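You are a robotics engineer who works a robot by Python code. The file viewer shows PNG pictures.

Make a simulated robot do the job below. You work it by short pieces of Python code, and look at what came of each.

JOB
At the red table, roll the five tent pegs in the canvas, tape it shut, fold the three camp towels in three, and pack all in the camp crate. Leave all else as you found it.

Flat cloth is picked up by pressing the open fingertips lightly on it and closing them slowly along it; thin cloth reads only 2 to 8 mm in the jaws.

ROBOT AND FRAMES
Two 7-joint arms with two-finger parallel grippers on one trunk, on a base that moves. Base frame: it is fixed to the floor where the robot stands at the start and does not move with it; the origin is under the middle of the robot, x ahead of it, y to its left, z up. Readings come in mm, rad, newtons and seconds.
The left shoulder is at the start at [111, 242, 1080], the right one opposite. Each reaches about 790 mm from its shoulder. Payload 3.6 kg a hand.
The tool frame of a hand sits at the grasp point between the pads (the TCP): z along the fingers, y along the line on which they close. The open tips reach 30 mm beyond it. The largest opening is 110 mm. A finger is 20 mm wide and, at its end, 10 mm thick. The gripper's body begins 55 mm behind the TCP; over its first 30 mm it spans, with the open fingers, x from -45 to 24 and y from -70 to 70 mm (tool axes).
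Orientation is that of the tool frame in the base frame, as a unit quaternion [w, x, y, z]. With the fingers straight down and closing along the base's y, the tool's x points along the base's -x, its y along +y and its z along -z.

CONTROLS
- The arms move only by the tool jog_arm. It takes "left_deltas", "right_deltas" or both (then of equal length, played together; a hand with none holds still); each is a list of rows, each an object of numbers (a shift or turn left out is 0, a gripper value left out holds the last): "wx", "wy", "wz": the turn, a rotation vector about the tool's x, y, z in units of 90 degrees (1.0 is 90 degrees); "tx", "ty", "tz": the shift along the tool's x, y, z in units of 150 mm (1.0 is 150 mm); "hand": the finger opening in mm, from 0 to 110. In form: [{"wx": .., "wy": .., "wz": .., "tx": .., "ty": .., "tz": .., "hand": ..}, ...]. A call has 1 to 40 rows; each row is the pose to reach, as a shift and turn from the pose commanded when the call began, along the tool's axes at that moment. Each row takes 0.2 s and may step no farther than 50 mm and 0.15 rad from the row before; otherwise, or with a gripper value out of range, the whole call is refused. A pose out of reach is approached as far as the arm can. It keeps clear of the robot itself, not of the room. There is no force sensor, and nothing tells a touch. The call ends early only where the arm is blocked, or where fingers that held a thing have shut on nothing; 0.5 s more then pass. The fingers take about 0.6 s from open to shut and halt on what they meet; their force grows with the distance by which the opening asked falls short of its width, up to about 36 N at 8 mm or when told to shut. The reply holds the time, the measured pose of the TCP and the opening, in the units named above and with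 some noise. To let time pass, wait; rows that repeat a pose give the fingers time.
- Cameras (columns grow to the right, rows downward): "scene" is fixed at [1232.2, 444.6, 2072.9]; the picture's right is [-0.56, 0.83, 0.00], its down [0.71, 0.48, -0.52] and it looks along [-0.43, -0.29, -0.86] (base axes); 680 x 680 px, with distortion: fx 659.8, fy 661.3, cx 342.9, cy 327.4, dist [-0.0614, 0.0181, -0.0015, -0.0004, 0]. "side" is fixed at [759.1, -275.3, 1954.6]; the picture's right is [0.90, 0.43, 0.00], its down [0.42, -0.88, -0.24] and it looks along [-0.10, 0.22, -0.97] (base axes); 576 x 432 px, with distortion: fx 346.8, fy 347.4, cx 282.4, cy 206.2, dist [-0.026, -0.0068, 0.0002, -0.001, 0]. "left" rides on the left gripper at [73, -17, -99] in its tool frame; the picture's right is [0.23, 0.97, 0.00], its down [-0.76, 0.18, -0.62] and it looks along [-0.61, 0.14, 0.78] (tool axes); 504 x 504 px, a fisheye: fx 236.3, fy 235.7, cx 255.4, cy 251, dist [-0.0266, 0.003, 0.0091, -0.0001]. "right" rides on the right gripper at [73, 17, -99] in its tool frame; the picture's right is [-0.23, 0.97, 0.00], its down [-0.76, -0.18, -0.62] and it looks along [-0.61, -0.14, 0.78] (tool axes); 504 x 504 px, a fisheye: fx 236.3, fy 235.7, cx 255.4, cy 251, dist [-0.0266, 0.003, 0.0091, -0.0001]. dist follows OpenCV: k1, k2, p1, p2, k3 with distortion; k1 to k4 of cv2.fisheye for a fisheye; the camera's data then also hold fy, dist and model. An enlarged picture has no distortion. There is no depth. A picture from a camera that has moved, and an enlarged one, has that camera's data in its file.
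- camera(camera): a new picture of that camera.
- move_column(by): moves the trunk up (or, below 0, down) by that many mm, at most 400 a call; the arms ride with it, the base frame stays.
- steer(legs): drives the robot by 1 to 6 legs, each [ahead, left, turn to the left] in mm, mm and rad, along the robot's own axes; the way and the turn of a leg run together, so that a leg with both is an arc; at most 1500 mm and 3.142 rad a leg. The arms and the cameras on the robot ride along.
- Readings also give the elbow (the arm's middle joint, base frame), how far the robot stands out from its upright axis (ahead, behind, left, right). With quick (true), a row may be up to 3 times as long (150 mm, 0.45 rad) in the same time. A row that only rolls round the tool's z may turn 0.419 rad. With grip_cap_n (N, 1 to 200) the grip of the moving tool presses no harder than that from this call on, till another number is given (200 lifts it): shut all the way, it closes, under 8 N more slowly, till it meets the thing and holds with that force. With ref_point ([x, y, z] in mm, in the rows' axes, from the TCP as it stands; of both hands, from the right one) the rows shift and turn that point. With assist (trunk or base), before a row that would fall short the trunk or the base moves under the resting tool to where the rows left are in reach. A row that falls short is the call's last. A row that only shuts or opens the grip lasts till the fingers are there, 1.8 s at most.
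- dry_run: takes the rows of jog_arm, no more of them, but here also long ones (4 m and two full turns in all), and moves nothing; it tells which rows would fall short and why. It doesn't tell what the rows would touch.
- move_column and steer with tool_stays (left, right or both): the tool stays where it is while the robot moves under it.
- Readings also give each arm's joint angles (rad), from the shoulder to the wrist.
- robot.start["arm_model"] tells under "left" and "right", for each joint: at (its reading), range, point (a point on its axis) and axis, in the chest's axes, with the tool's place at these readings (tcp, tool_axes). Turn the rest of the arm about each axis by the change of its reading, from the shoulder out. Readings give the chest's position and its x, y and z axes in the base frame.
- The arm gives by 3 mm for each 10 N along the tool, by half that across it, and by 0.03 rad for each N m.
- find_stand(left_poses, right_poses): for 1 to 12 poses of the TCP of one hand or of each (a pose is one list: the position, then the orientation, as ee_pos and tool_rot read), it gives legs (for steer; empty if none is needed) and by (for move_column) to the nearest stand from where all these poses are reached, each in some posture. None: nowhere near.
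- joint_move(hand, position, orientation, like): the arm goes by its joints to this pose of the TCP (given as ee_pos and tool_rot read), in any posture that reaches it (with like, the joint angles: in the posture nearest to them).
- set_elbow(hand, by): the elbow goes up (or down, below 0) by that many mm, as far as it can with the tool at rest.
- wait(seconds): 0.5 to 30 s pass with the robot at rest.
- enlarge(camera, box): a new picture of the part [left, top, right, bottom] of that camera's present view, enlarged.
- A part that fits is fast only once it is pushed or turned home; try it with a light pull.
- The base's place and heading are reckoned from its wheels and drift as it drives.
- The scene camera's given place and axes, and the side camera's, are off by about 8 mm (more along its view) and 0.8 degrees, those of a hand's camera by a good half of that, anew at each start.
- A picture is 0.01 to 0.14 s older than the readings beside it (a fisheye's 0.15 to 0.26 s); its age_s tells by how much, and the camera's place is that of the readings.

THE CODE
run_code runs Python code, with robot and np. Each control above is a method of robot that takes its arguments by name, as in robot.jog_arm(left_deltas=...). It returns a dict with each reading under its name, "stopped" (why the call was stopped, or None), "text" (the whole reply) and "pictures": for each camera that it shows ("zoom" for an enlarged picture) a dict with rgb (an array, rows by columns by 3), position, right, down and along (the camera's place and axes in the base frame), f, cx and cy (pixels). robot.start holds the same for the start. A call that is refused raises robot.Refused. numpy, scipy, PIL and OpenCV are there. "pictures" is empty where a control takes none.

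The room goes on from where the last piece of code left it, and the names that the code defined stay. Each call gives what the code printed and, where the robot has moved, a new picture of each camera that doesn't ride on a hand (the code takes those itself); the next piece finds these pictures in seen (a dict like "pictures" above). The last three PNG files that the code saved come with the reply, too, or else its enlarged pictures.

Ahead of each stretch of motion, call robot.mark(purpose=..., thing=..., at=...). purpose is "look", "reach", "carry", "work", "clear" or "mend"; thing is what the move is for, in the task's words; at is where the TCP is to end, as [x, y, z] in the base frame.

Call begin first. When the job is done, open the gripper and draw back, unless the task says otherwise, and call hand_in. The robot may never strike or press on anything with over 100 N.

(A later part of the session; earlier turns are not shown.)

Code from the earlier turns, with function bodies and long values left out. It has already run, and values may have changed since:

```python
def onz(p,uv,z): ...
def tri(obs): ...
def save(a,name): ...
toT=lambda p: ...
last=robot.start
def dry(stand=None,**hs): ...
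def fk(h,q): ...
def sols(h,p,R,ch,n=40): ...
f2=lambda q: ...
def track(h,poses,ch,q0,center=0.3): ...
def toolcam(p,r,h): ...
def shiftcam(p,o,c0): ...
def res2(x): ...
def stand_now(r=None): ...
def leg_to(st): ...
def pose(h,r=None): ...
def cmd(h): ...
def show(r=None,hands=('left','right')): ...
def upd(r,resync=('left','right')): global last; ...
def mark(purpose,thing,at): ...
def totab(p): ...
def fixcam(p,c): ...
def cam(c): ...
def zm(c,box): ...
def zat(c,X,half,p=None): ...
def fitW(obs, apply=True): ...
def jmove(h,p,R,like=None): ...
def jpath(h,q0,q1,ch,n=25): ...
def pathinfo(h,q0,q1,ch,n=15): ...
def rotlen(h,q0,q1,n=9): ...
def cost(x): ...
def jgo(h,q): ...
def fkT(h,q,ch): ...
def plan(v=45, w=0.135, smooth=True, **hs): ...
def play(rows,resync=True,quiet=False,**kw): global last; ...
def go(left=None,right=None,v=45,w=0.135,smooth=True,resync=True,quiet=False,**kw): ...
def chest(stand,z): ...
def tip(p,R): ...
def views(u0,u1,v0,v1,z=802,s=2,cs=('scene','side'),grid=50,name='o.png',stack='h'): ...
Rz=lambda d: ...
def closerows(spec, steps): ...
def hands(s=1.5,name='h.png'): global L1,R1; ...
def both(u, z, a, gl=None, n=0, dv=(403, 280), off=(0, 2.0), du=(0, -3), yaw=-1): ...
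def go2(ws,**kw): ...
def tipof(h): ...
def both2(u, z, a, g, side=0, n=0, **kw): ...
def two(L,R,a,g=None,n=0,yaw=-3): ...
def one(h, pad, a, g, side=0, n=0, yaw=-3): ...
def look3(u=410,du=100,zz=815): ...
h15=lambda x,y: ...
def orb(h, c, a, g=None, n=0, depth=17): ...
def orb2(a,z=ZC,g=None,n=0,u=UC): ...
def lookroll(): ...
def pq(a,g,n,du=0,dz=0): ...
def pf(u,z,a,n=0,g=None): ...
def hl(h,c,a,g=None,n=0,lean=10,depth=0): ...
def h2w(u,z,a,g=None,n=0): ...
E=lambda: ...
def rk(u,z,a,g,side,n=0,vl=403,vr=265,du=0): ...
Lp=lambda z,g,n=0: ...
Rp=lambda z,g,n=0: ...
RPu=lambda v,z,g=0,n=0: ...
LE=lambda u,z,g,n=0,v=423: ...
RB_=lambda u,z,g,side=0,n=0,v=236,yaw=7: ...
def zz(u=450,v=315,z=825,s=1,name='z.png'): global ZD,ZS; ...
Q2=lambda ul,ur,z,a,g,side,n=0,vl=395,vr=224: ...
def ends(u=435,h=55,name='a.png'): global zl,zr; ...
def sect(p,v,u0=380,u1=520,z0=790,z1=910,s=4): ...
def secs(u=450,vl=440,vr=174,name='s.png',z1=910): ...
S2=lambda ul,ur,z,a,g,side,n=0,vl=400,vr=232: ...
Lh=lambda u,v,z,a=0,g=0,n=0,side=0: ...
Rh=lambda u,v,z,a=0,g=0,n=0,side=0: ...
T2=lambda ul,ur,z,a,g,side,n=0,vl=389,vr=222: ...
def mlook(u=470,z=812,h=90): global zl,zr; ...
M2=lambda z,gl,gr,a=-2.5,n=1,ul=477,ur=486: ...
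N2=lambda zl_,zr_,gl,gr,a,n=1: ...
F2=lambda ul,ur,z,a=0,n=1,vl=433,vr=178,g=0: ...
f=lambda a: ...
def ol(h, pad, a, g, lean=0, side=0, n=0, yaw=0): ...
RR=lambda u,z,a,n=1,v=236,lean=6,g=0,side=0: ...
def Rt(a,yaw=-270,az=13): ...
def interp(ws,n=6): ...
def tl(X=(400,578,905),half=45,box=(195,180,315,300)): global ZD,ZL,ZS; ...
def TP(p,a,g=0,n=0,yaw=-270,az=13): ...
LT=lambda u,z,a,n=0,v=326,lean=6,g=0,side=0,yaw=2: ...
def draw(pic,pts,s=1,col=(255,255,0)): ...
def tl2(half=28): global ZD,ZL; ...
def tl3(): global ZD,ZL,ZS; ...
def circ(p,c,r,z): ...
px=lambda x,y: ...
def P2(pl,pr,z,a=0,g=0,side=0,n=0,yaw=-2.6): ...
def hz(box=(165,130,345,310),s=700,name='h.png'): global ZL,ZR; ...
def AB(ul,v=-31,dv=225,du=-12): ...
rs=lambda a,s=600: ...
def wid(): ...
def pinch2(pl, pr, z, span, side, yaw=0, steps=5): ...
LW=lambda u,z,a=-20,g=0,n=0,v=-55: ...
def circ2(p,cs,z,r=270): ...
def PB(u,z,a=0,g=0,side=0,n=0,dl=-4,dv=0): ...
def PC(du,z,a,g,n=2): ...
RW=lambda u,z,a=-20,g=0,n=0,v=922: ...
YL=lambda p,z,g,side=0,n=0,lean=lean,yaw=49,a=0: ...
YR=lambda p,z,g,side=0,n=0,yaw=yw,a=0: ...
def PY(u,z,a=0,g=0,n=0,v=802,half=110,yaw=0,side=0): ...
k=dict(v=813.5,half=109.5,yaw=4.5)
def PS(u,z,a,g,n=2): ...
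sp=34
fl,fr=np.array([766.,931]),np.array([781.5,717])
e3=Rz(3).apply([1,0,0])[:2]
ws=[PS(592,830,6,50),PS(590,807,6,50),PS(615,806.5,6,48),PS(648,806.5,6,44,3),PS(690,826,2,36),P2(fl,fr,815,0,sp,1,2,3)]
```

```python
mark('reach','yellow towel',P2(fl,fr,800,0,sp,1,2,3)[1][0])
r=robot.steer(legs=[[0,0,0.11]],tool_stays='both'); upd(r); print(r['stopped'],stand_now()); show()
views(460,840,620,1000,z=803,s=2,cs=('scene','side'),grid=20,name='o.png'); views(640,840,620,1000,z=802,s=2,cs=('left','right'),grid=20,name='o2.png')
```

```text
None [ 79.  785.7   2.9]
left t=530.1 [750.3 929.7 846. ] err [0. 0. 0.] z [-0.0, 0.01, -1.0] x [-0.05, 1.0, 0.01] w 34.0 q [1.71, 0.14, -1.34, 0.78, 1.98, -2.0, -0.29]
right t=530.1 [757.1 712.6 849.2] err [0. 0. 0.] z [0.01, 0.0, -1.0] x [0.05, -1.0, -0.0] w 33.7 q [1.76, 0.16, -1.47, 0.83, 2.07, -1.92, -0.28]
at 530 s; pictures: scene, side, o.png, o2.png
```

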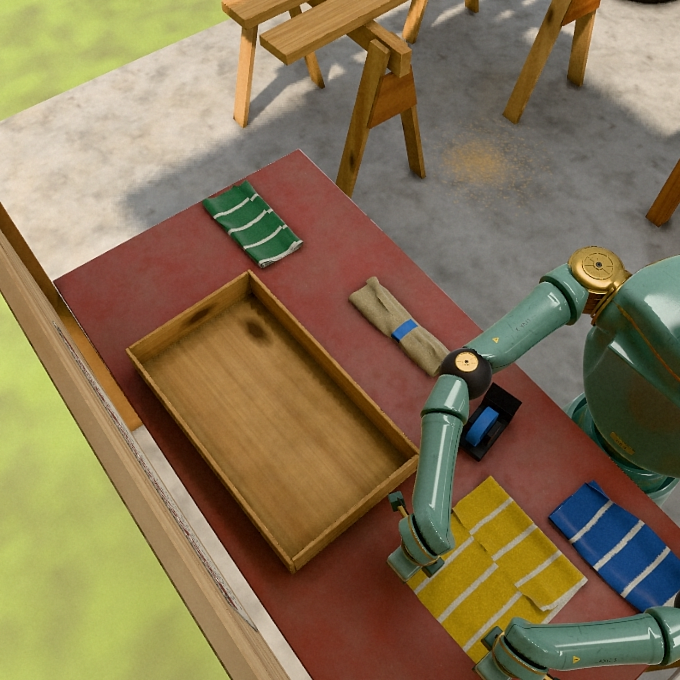

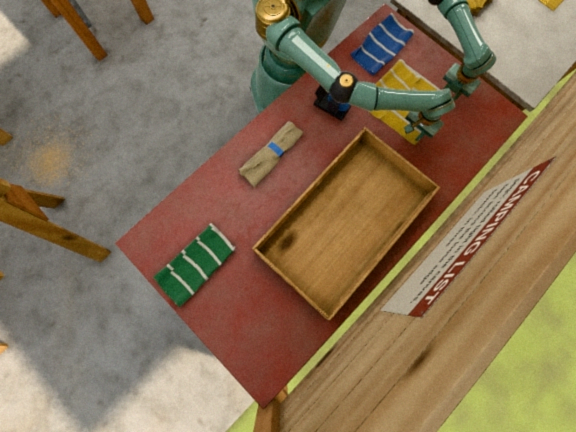

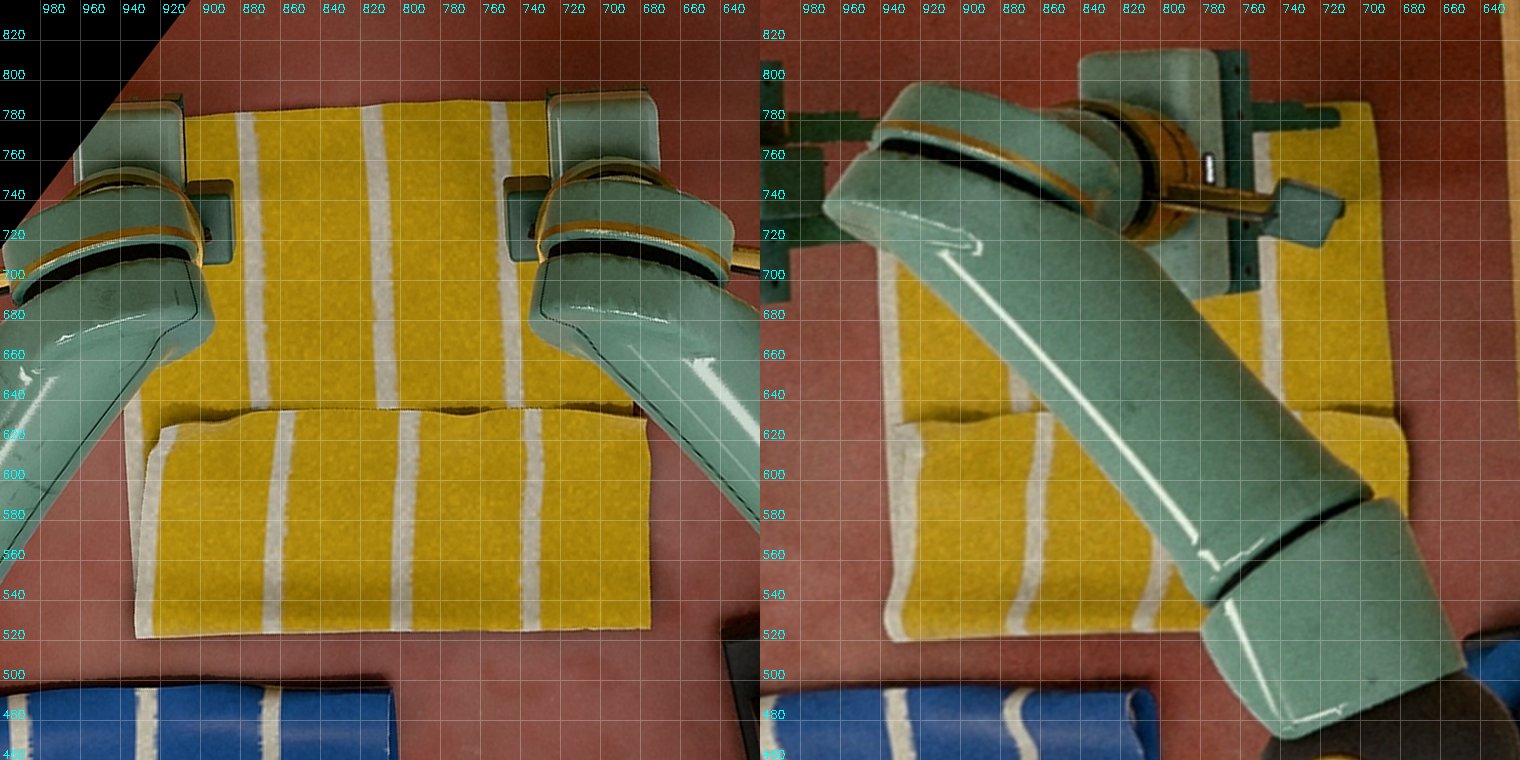

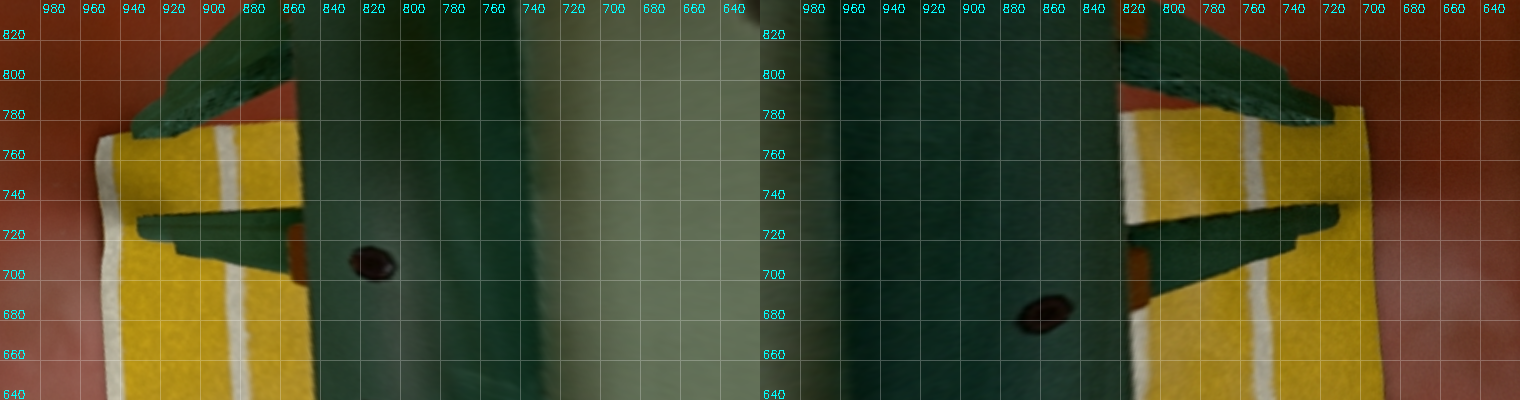

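```python
sp=34; fl,fr=np.array([769.,931]),np.array([782.,718]); nl,nr=fl-sp*e3,fr-sp*e3; zc=(798.8,799.6)
ws=[P2(fl,fr,807,0,sp,1,1,3),P2(fl,fr,zc,0,sp,1,2,3)]
t=dry(left=[w[0] for w in ws],right=[w[1] for w in ws])['text']; print(t); assert t.startswith('every')
go2(ws,resync=False,quiet=True); e=E(); print(e)
if min(e)>0.3 and max(e)<3.5:
    mark('work','yellow towel',P2((576,922),(578,702),820,yaw=2)[0][0])
    pinch2(nl,nr,zc,sp,-1,3)
    if min(wid())>1.2:
        go2([P2(nl-[3,0],nr-[3,0],820,0,0,0,2,3),P2((710,928),(722,713),856,6,0,0,2,3),P2((660,926),(668,710),880,12,0,0,2,3),P2((618,924),(622,707),862,18,0,0,2,2),P2((592,922),(594,704),838,24,0,0,2,2)],resync=False,v=32)
hz((110,80,390,360)); views(460,760,620,1000,z=804,s=2,cs=('scene','side'),grid=20,name='o.png')
```

```text
every row is in reach
[1.4, 2.0]
w [2.6, 2.3] E [1.5, 2.2]
left t=535.4 [579.2 920.9 865.2] err [-0.6 -0.6 -0.2] z [0.41, 0.01, -0.91] x [-0.03, 1.0, -0.01] w 2.6 q [1.68, 0.62, -1.48, 2.15, 1.67, -1.95, 0.54]
right t=535.4 [581.5 703.9 869.2] err [-0.3  0.3  0.3] z [0.4, 0.02, -0.92] x [0.03, -1.0, -0.0] w 2.3 q [1.83, 0.59, -1.63, 2.16, 1.7, -1.86, 0.62]
at 536 s; pictures: scene, side, h.png, o.png
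```

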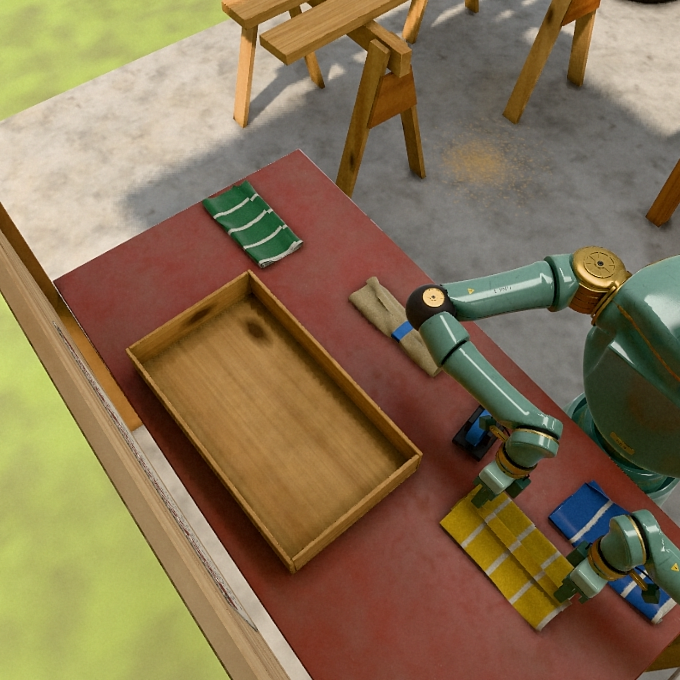

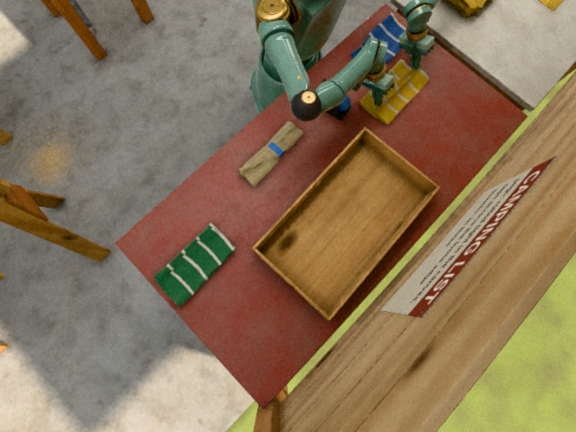

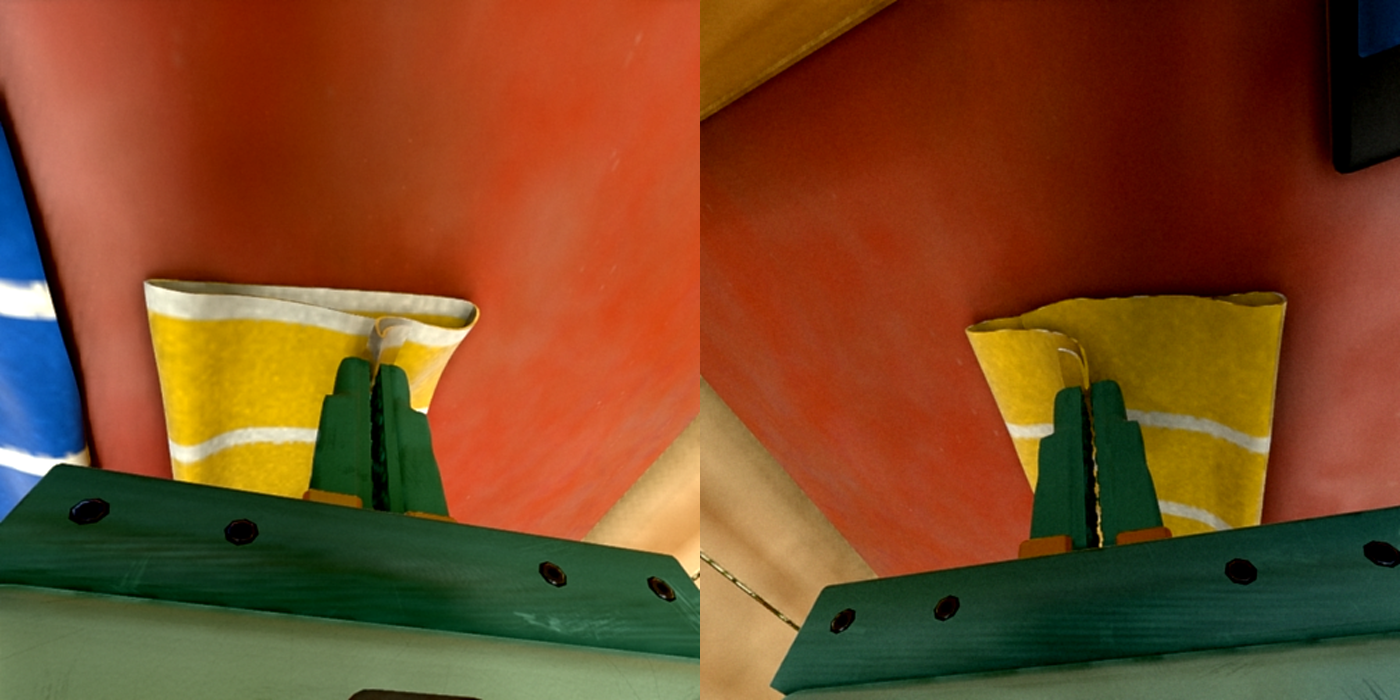

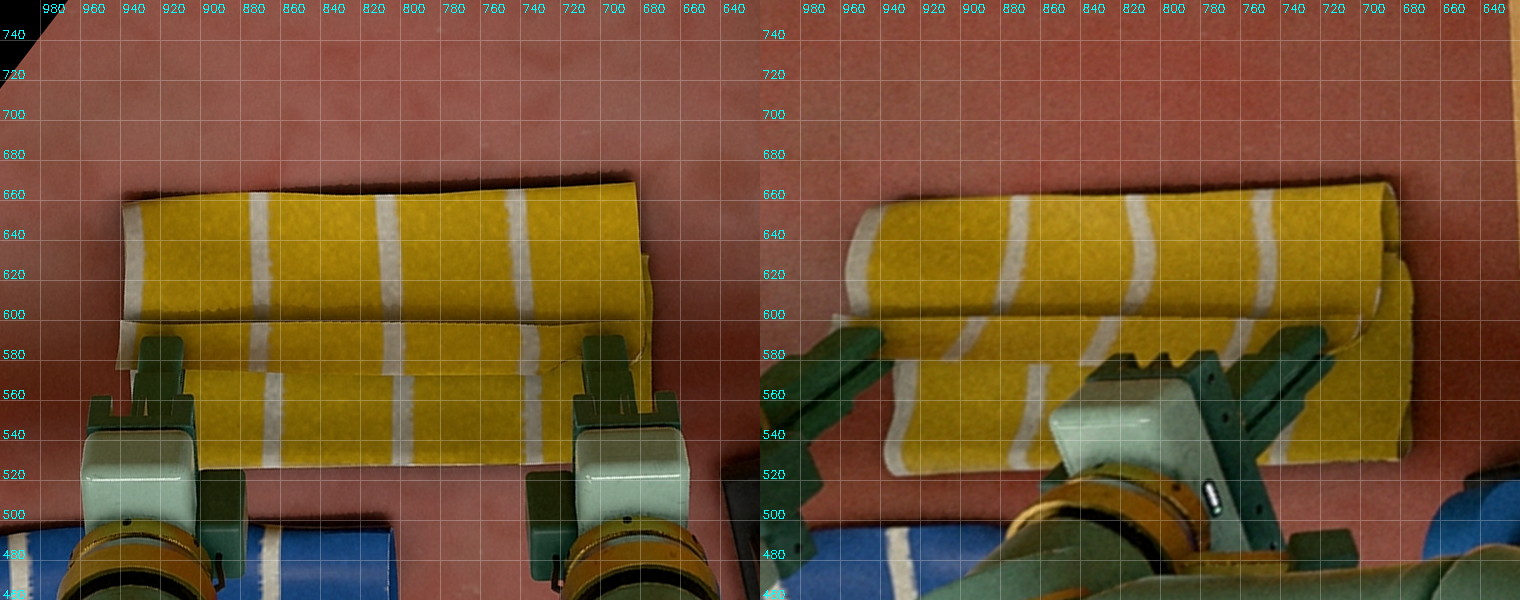

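```python
def PC(du,z,a,g,n=2): return P2((577+du,919),(572+du,701),z,a,g,0,n,2)
go2([PC(0,822,28,0)],resync=False,v=32,quiet=True)
mark('clear','yellow towel',PC(-26,860,4,30)[0][0])
go2([PC(-2,825,22,22),PC(-16,834,14,26),PC(-24,862,4,30)],resync=False,v=40,smooth=False)
hz((110,60,390,340)); views(460,760,620,1000,z=804,s=2,cs=('scene','side'),grid=20,name='o.png')
```

```text
left t=539.1 [550.4 920.  891.5] err [-0.5  1.1 -0.4] z [0.07, -0.0, -1.0] x [-0.04, 1.0, -0.0] w 29.7 q [1.82, 0.6, -1.49, 2.01, 2.17, -1.99, 0.48]
right t=539.1 [545.7 701.5 896.3] err [-0.2  0.6  0.9] z [0.07, 0.0, -1.0] x [0.04, -1.0, -0.0] w 29.7 q [1.94, 0.58, -1.6, 2.06, 2.18, -1.88, 0.52]
at 539 s; pictures: scene, side, h.png, o.png
```

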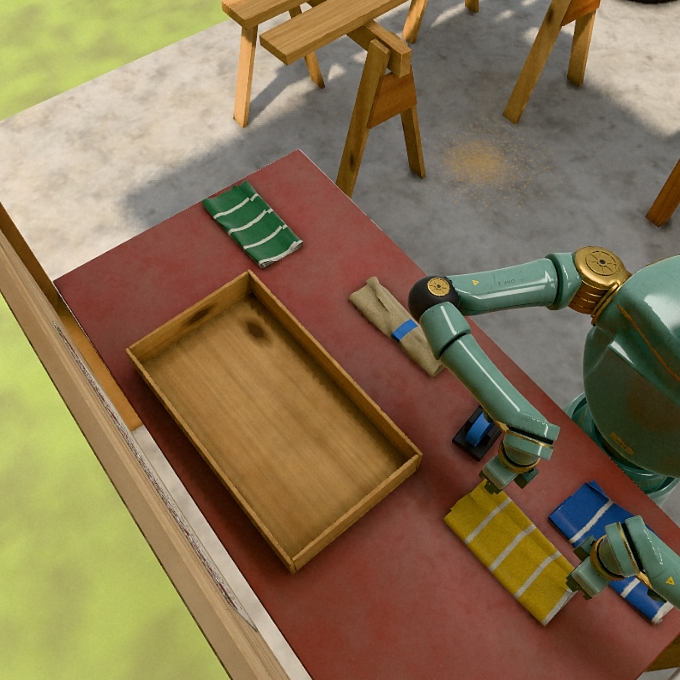

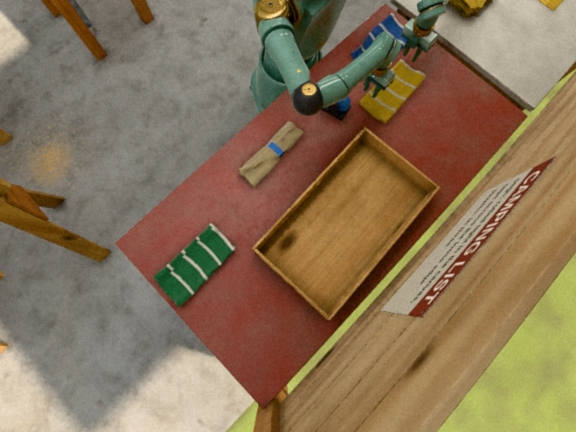

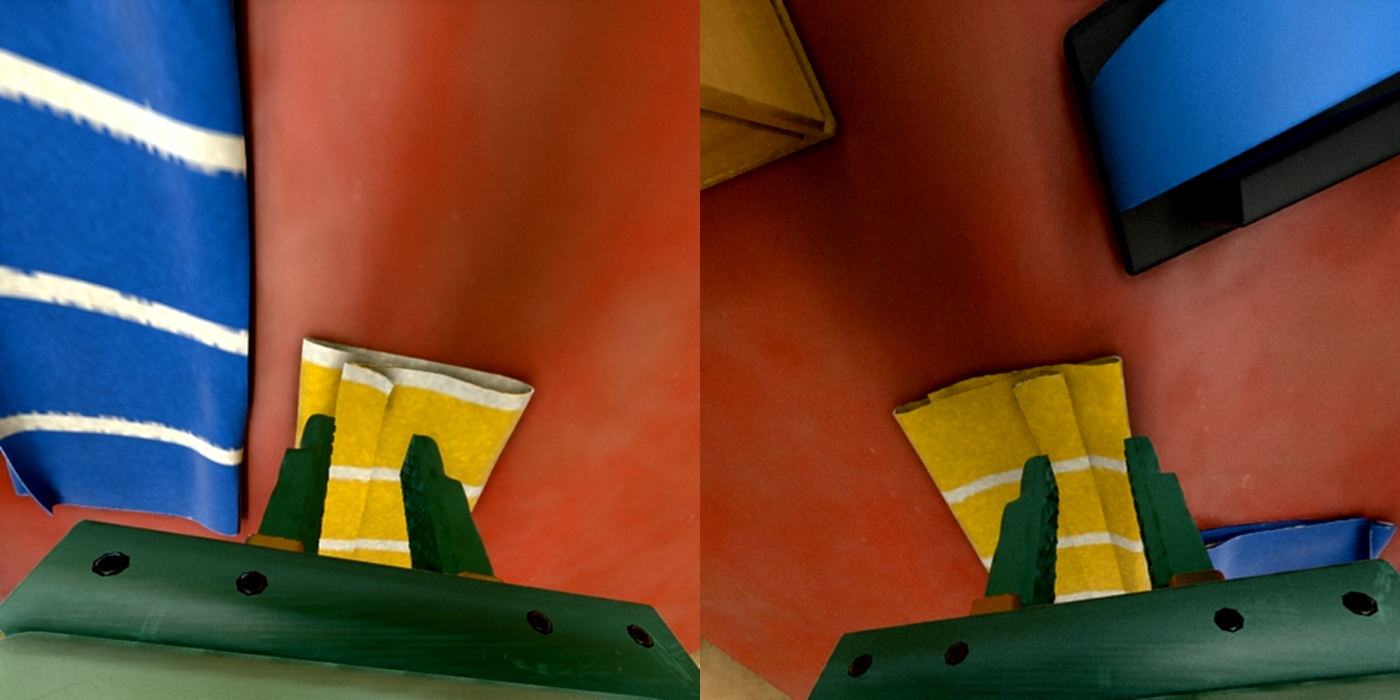

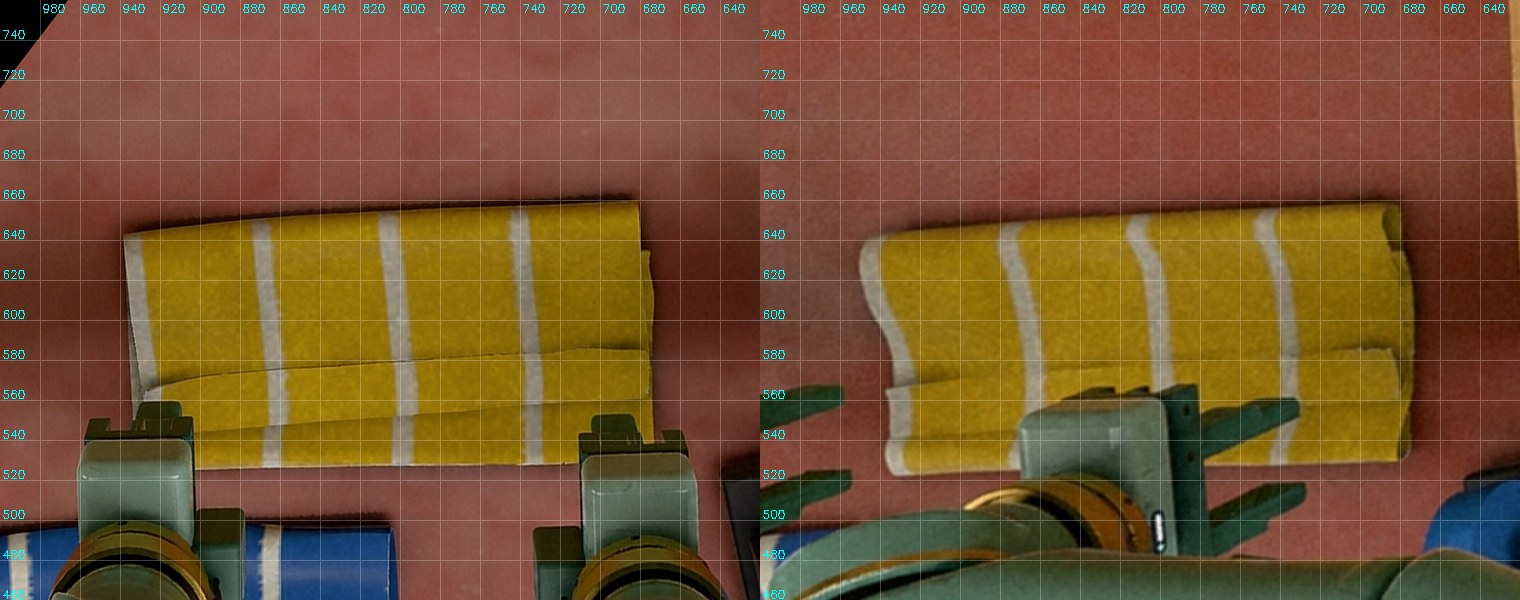

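```python
ZL=zat('left',(560,930,812),26); ZR=zat('right',(578,690,812),26); ZD=zat('side',(570,810,810),34); ZS=zat('scene',(565,900,810),30)
save(np.vstack([np.hstack([rs(f(ZL['rgb']),650),rs(f(ZR['rgb']),650)]),np.hstack([rs(ZS['rgb'],650),rs(ZD['rgb'],650)[:,100:750]])]),'a.png')
```

```text
at 539 s; pictures: a.png
```

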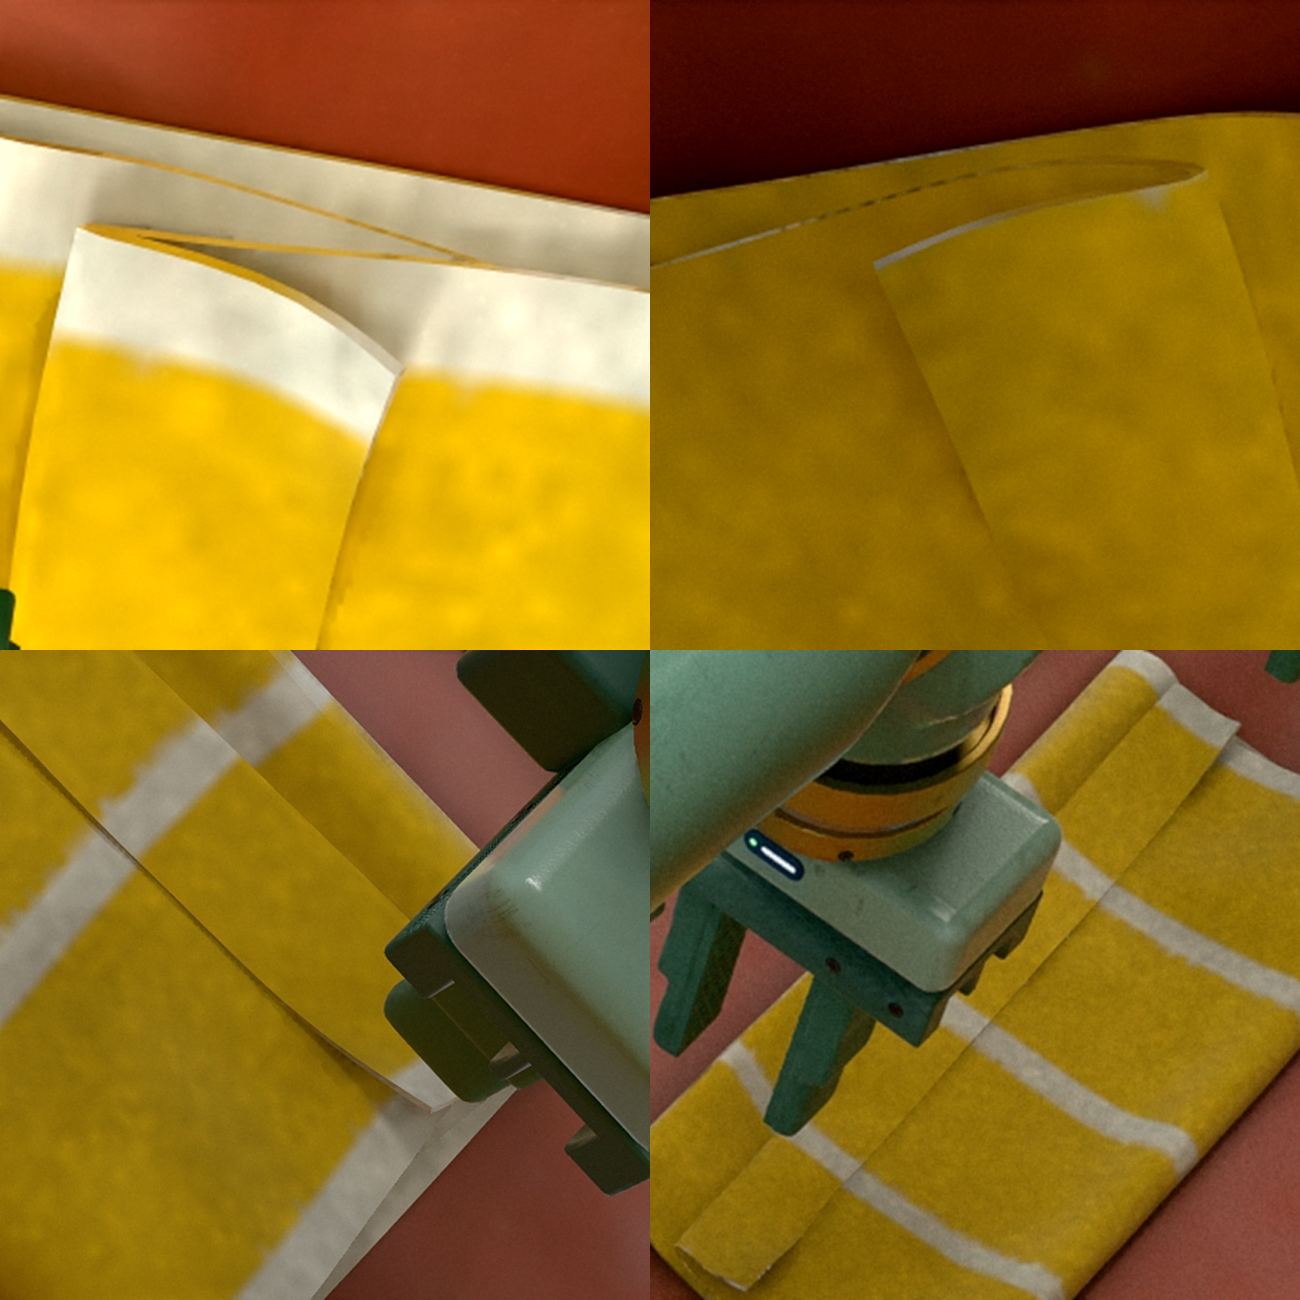

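```python
kL=504/650; kS=680/650; kD=ZD['rgb'].shape[0]/650
cL=tri([(ZL,(402*kL,372*kL)),(ZS,(433*kS,458*kS))]); print(cL)
cR=tri([(ZR,(226*kL,264*kL)),(ZD,(197*kD,639*kD))]); print(cR)
for z in (806,810,814,818,822):
    print(z,'L corner',onz(ZL,(402*kL,372*kL),z),'crease',onz(ZL,(78*kL,228*kL),z),'flap edge',onz(ZL,(440*kL,262*kL),z),'| R corner',onz(ZR,(226*kL,264*kL),z),'crease',onz(ZR,(555*kL,172*kL),z),'flap edge',onz(ZR,(150*kL,222*kL),z))
for z in (806,812,818): print(z,'scene L corner',onz(ZS,(433*kS,458*kS),z),'side L',onz(ZD,((1239-550)*kD,72*kD),z),'side R',onz(ZD,(197*kD,639*kD),z))
```

```text
(array([566.4, 927.5, 808.6]), [0.9, 0.9])
(array([586.7, 682.9, 807.3]), [0.2, 0.2])
806 L corner [567.5 927.4 806. ] crease [540.7 932.2 806. ] flap edge [567.8 936.2 806. ] | R corner [587.2 683.5 806. ] crease [559.6 680.9 806. ] flap edge [592.3 679.2 806. ]
810 L corner [566.6 928.8 810. ] crease [540.3 933.4 810. ] flap edge [566.8 937.4 810. ] | R corner [586.  682.2 810. ] crease [559.  679.6 810. ] flap edge [591. 678. 810.]
814 L corner [565.6 930.2 814. ] crease [540.  934.7 814. ] flap edge [565.9 938.5 814. ] | R corner [584.8 680.9 814. ] crease [558.3 678.3 814. ] flap edge [589.6 676.8 814. ]
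818 L corner [564.7 931.5 818. ] crease [539.6 936.  818. ] flap edge [565.  939.7 818. ] | R corner [583.6 679.5 818. ] crease [557.7 677.  818. ] flap edge [588.3 675.5 818. ]
822 L corner [563.8 932.9 822. ] crease [539.3 937.2 822. ] flap edge [564.  940.9 822. ] | R corner [582.3 678.2 822. ] crease [557.1 675.8 822. ] flap edge [587.  674.3 822. ]
806 scene L corner [564.9 927.  806. ] side L [565.6 936.  806. ] side R [586.4 683.5 806. ]
812 scene L corner [567.  926.5 812. ] side L [566.9 931.1 812. ] side R [587.6 679.9 812. ]
818 scene L corner [569.1 926.  818. ] side L [568.2 926.1 818. ] side R [588.8 676.3 818. ]
at 539 s; pictures: none, as the robot has not moved
```

```python
CL,CR=np.array([540.,815]),np.array([558.,811])
def SC(dl,dr,a=-45,dv=0,g=30,n=2): 
    l,r_=CL+dl,CR+dr; return P2((l[0],928-dv),(r_[0],684+dv),(l[1],r_[1]),a,g,1,n,0)
ws=[SC((36,22),(38,24),-36,n=0),SC((35,-5),(37,-2)),SC((16,-4),(16,-1),dv=2),SC((8,5),(8,6),dv=5),SC((-4,10),(-4,11),dv=7),SC((-24,9),(-26,11),-38,dv=7),SC((-20,45),(-20,45),-20,dv=7)]
t=dry(left=[w[0] for w in ws],right=[w[1] for w in ws])['text']; print(t); assert t.startswith('every')
mark('mend','yellow towel',ws[2][0][0])
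go2(ws[:3],resync=False,v=35); print(E()); hz((150,130,350,330))
```

```text
left hand would fall short: row 1, 2, 3, 4, 5, 6 (row 1: joint 5 at its end (1 is at the shoulder); short by 3.0 mm and 0.07 rad; another posture of the arm reaches the last pose; with assist the robot looks for a place from which the rows are in reach)
right hand would fall short: row 1, 2, 3, 4, 5, 6 (row 1: joint 5 at its end (1 is at the shoulder); short by 6.0 mm and 0.07 rad; another posture of the arm reaches the last pose; with assist the robot looks for a place from which the rows are in reach)
Traceback (most recent call last):
  File "code259", line 5, in <module>
    t=dry(left=[w[0] for w in ws],right=[w[1] for w in ws])['text']; print(t); assert t.startswith('every')
                                                                                      ~~~~~~~~~~~~^^^^^^^^^
AssertionError
at 539 s; pictures: scene, side
```

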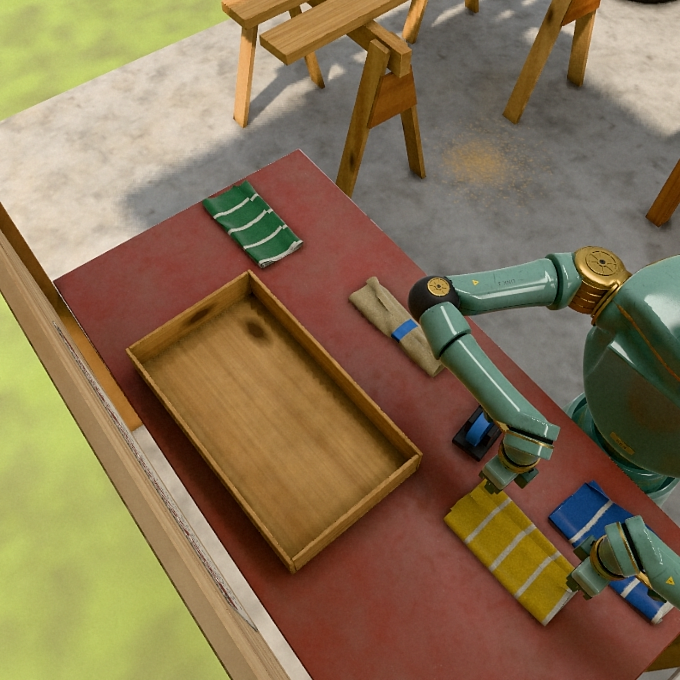

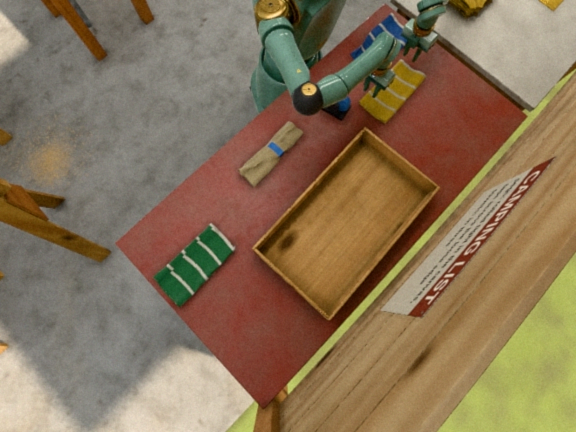

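```python
def SC(dl,dr,a=-45,dv=0,g=30,n=2,lean=0): 
    l,r_=CL+dl,CR+dr; return (ol('left',(l[0],928-dv,l[1]),a,g,lean,1,n,0),ol('right',(r_[0],684+dv,r_[1]+3.5),a,g,lean,1,n,0))
def scs(a,lean): return [SC((36,22),(38,24),a+6,n=0,lean=lean),SC((35,-5),(37,-2),a,lean=lean),SC((16,-4),(16,-1),a,dv=2,lean=lean),SC((8,5),(8,6),a,dv=5,lean=lean),SC((-4,10),(-4,11),a+3,dv=7,lean=lean),SC((-24,9),(-26,11),a+10,dv=7,lean=lean),SC((-20,45),(-20,45),-12,dv=7)]
for a,lean in ((-28,0),(-32,0),(-36,10),(-40,15),(-36,-10)):
    ws=scs(a,lean); print(a,lean,dry(left=[w[0] for w in ws],right=[w[1] for w in ws])['text'][:330].replace('\n',' '))
print(toT(last['left_elbow']),toT(last['right_elbow']))
```

```text
-28 0 every row is in reach
-32 0 every row is in reach
-36 10 every row is in reach
-40 15 left hand would fall short: row 2 (row 2: joint 5 at its end (1 is at the shoulder); short by 8.0 mm and 0.035 rad; another posture of the arm reaches the last pose; with assist the robot looks for a place from which the rows are in reach)
-36 -10 left hand would fall short: row 2, 3, 4 (row 2: joint 5 at its end (1 is at the shoulder); short by 27.0 mm and 0.105 rad; another posture of the arm reaches the last pose; with assist the robot looks for a place from which the rows are in reach) right hand would fall short: row 2, 3, 4, 5 (row 2: joint 5 at its end (1 is at the
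[ 449.6 1195.4 1060.1] [ 490.3  414.7 1089.9]
at 539 s; pictures: scene, side
```

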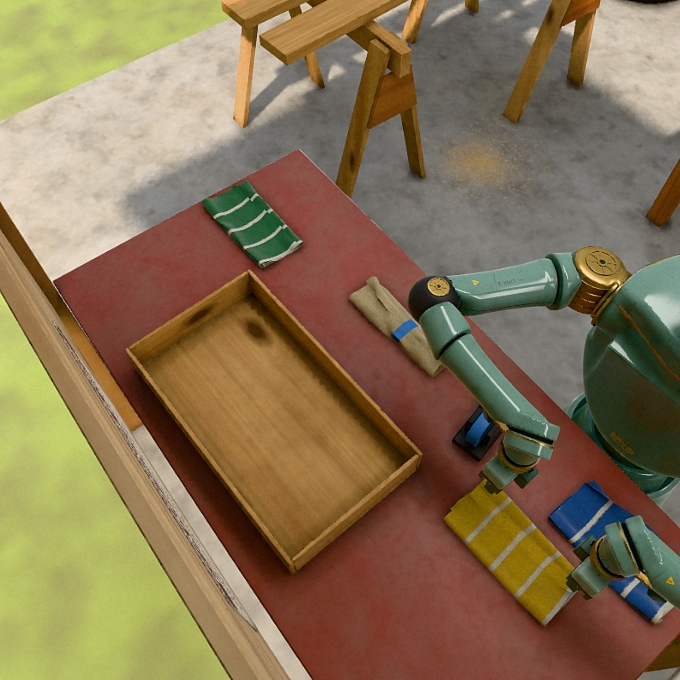

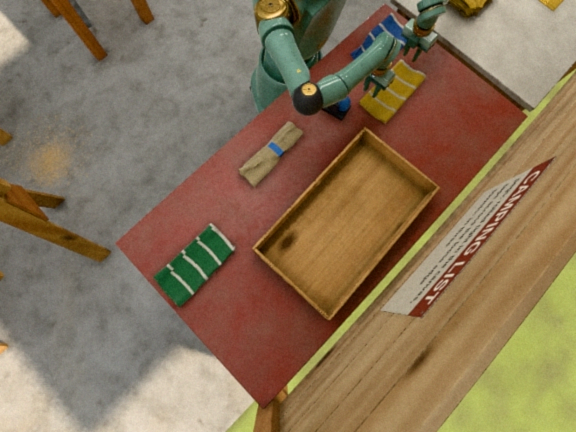

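```python
a=-32
ws=[SC((36,22),(38,24),a+6,n=0),SC((35,-7),(37,-3.5),a),SC((17,-6),(17,-2.5),a,dv=2)]
mark('mend','yellow towel',ws[2][0][0])
go2(ws,resync=False,v=35); print(E()); hz((150,130,350,330))
```

```text
left t=541.3 [560.1 926.7 841.9] err [-0.1  0.7 -0.5] z [-0.53, 0.0, -0.85] x [0.0, 1.0, -0.0] w 29.7 q [1.77, 0.42, -1.65, 1.43, 2.76, -2.22, 0.2]
right t=541.3 [578.1 685.9 846.2] err [-0.1 -0.1  0.8] z [-0.53, 0.0, -0.85] x [0.0, -1.0, -0.0] w 29.7 q [1.82, 0.44, -1.71, 1.42, 2.77, -2.11, 0.18]
[-0.5, 0.8]
at 541 s; pictures: scene, side, h.png
```

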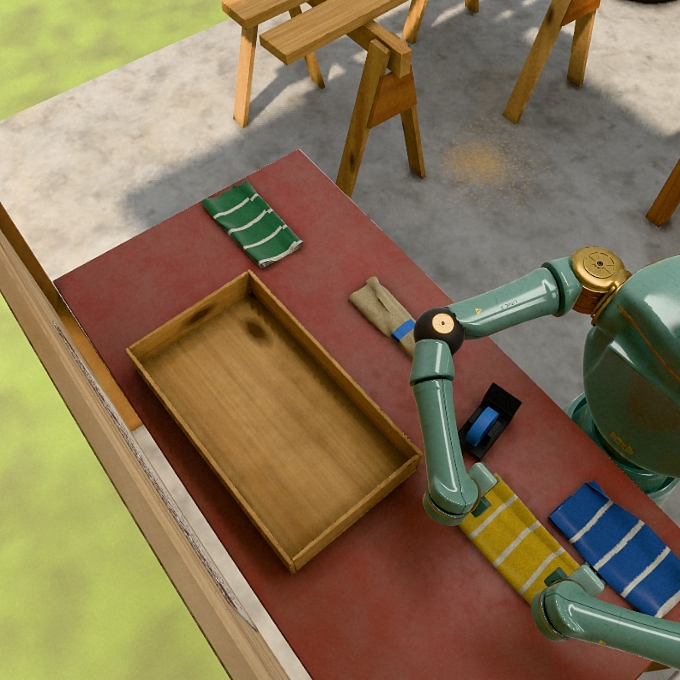

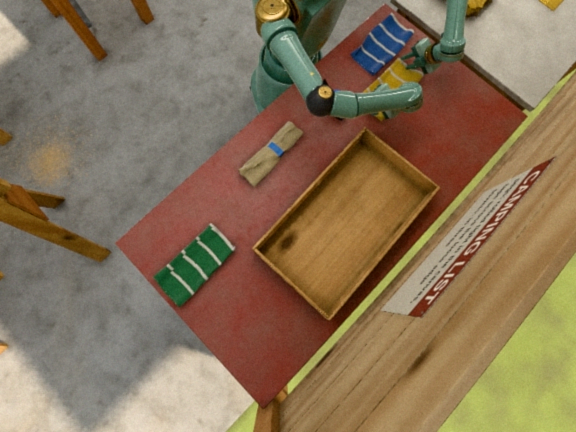

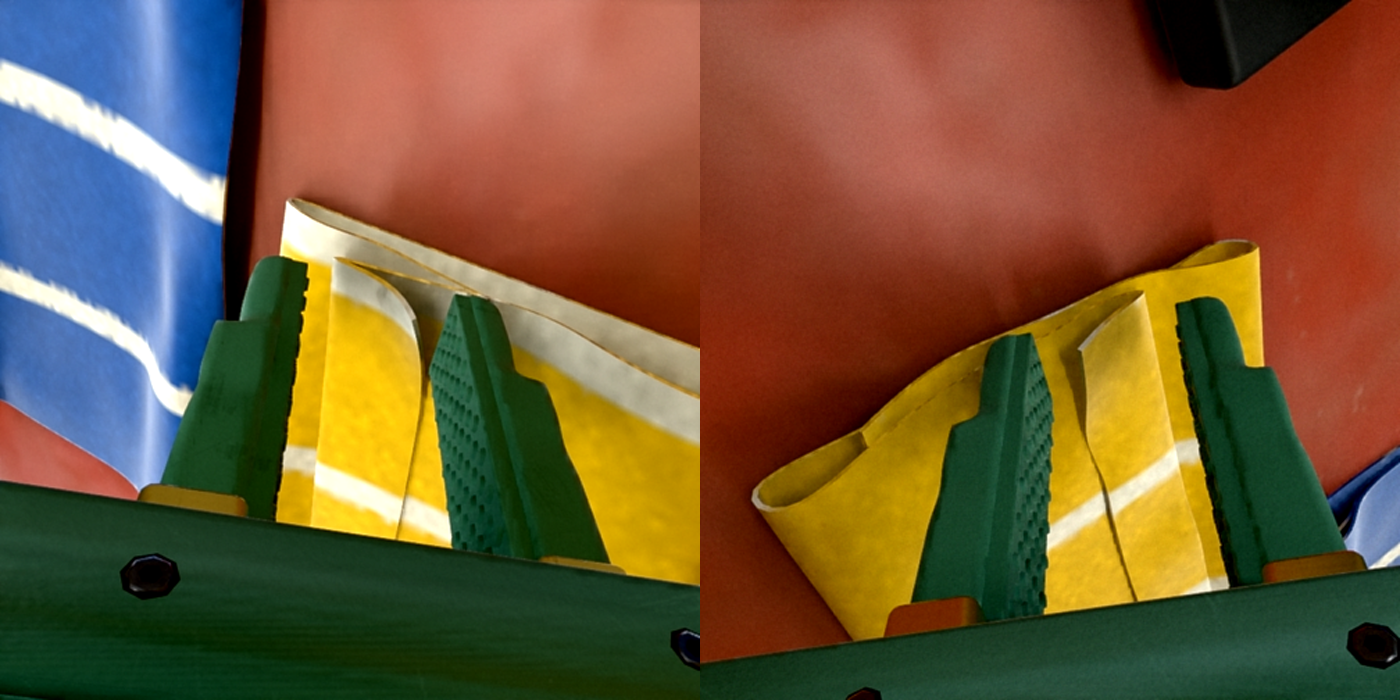

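```python
k7=504/700
for z in (810,815,820,826): print(z,'L crease',onz(ZL,(334*k7,258*k7),z),'corner',onz(ZL,(420*k7,335*k7),z),'R crease',onz(ZR,(443*k7,292*k7),z),'corner',onz(ZR,(380*k7,348*k7),z))
views(460,760,620,1000,z=806,s=2,cs=('scene','side'),grid=20,name='o.png')
```

```text
810 L crease [528.  931.9 810. ] corner [552.9 924.4 810. ] R crease [543.9 681.9 810. ] corner [563.3 687.4 810. ]
815 L crease [530.8 934.5 815. ] corner [554.7 927.3 815. ] R crease [546.9 678.9 815. ] corner [565.6 684.2 815. ]
820 L crease [533.7 937.1 820. ] corner [556.6 930.2 820. ] R crease [550.  675.9 820. ] corner [567.8 680.9 820. ]
826 L crease [537.1 940.3 826. ] corner [558.8 933.7 826. ] R crease [553.6 672.2 826. ] corner [570.6 677.1 826. ]
at 541 s; pictures: o.png
```

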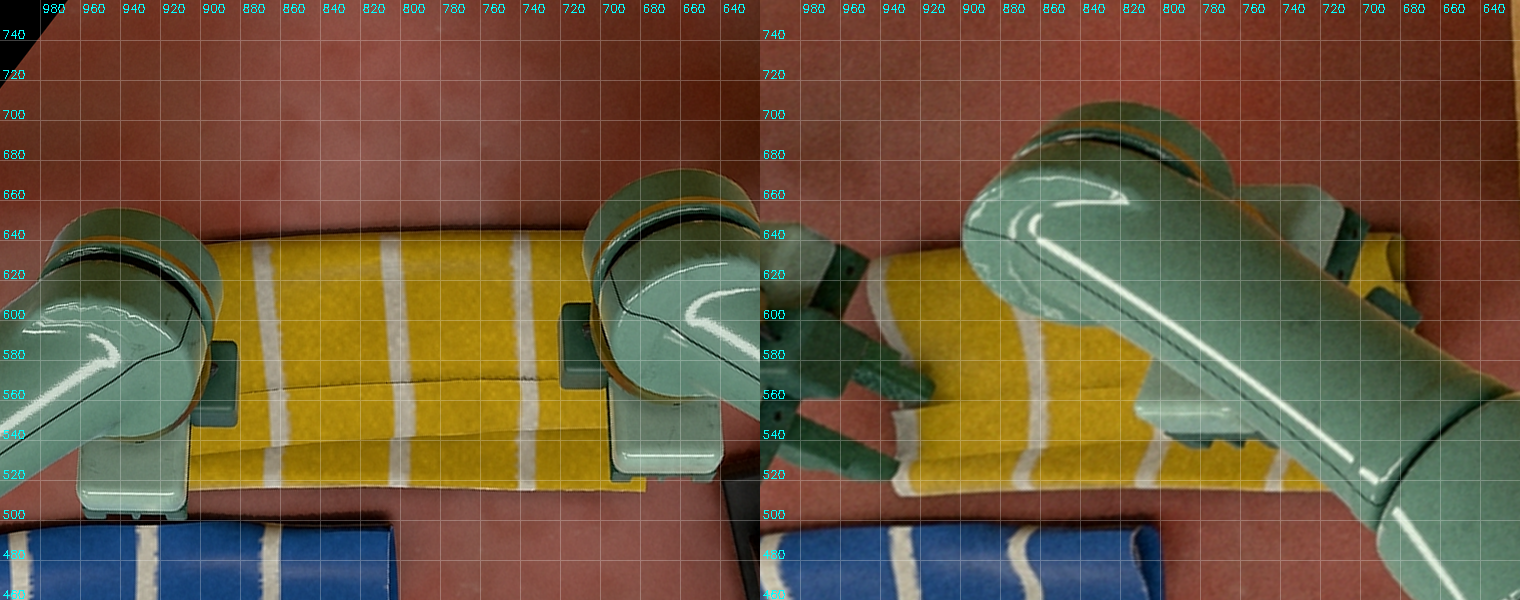

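```python
CL,CR=np.array([531.,815]),np.array([545.,811])
ws=[SC((22,-2.5),(22,0.5),a,dv=3),SC((13,2),(12,4),a,dv=6),SC((3,8),(2,9),a,dv=8),SC((-10,10),(-11,12),a+3,dv=9),SC((-26,8),(-28,10),a+8,dv=9),SC((-18,48),(-20,50),-8,dv=9)]
mark('mend','yellow towel',ws[4][0][0])
go2(ws,resync=False,v=35); hz((110,60,390,340)); views(460,760,620,1000,z=806,s=2,cs=('scene','side'),grid=20,name='o.png')
```

```text
left t=544.5 [502.  919.5 894.1] err [-0.3  0.5 -0.7] z [-0.14, -0.0, -0.99] x [-0.0, 1.0, -0.0] w 29.7 q [1.87, 0.61, -1.52, 2.05, 2.41, -2.0, 0.49]
right t=544.5 [514.2 693.  896.8] err [-0.1 -0.   0.5] z [-0.14, 0.0, -0.99] x [-0.0, -1.0, -0.0] w 29.7 q [1.97, 0.6, -1.64, 2.05, 2.39, -1.86, 0.51]
at 545 s; pictures: scene, side, h.png, o.png
```

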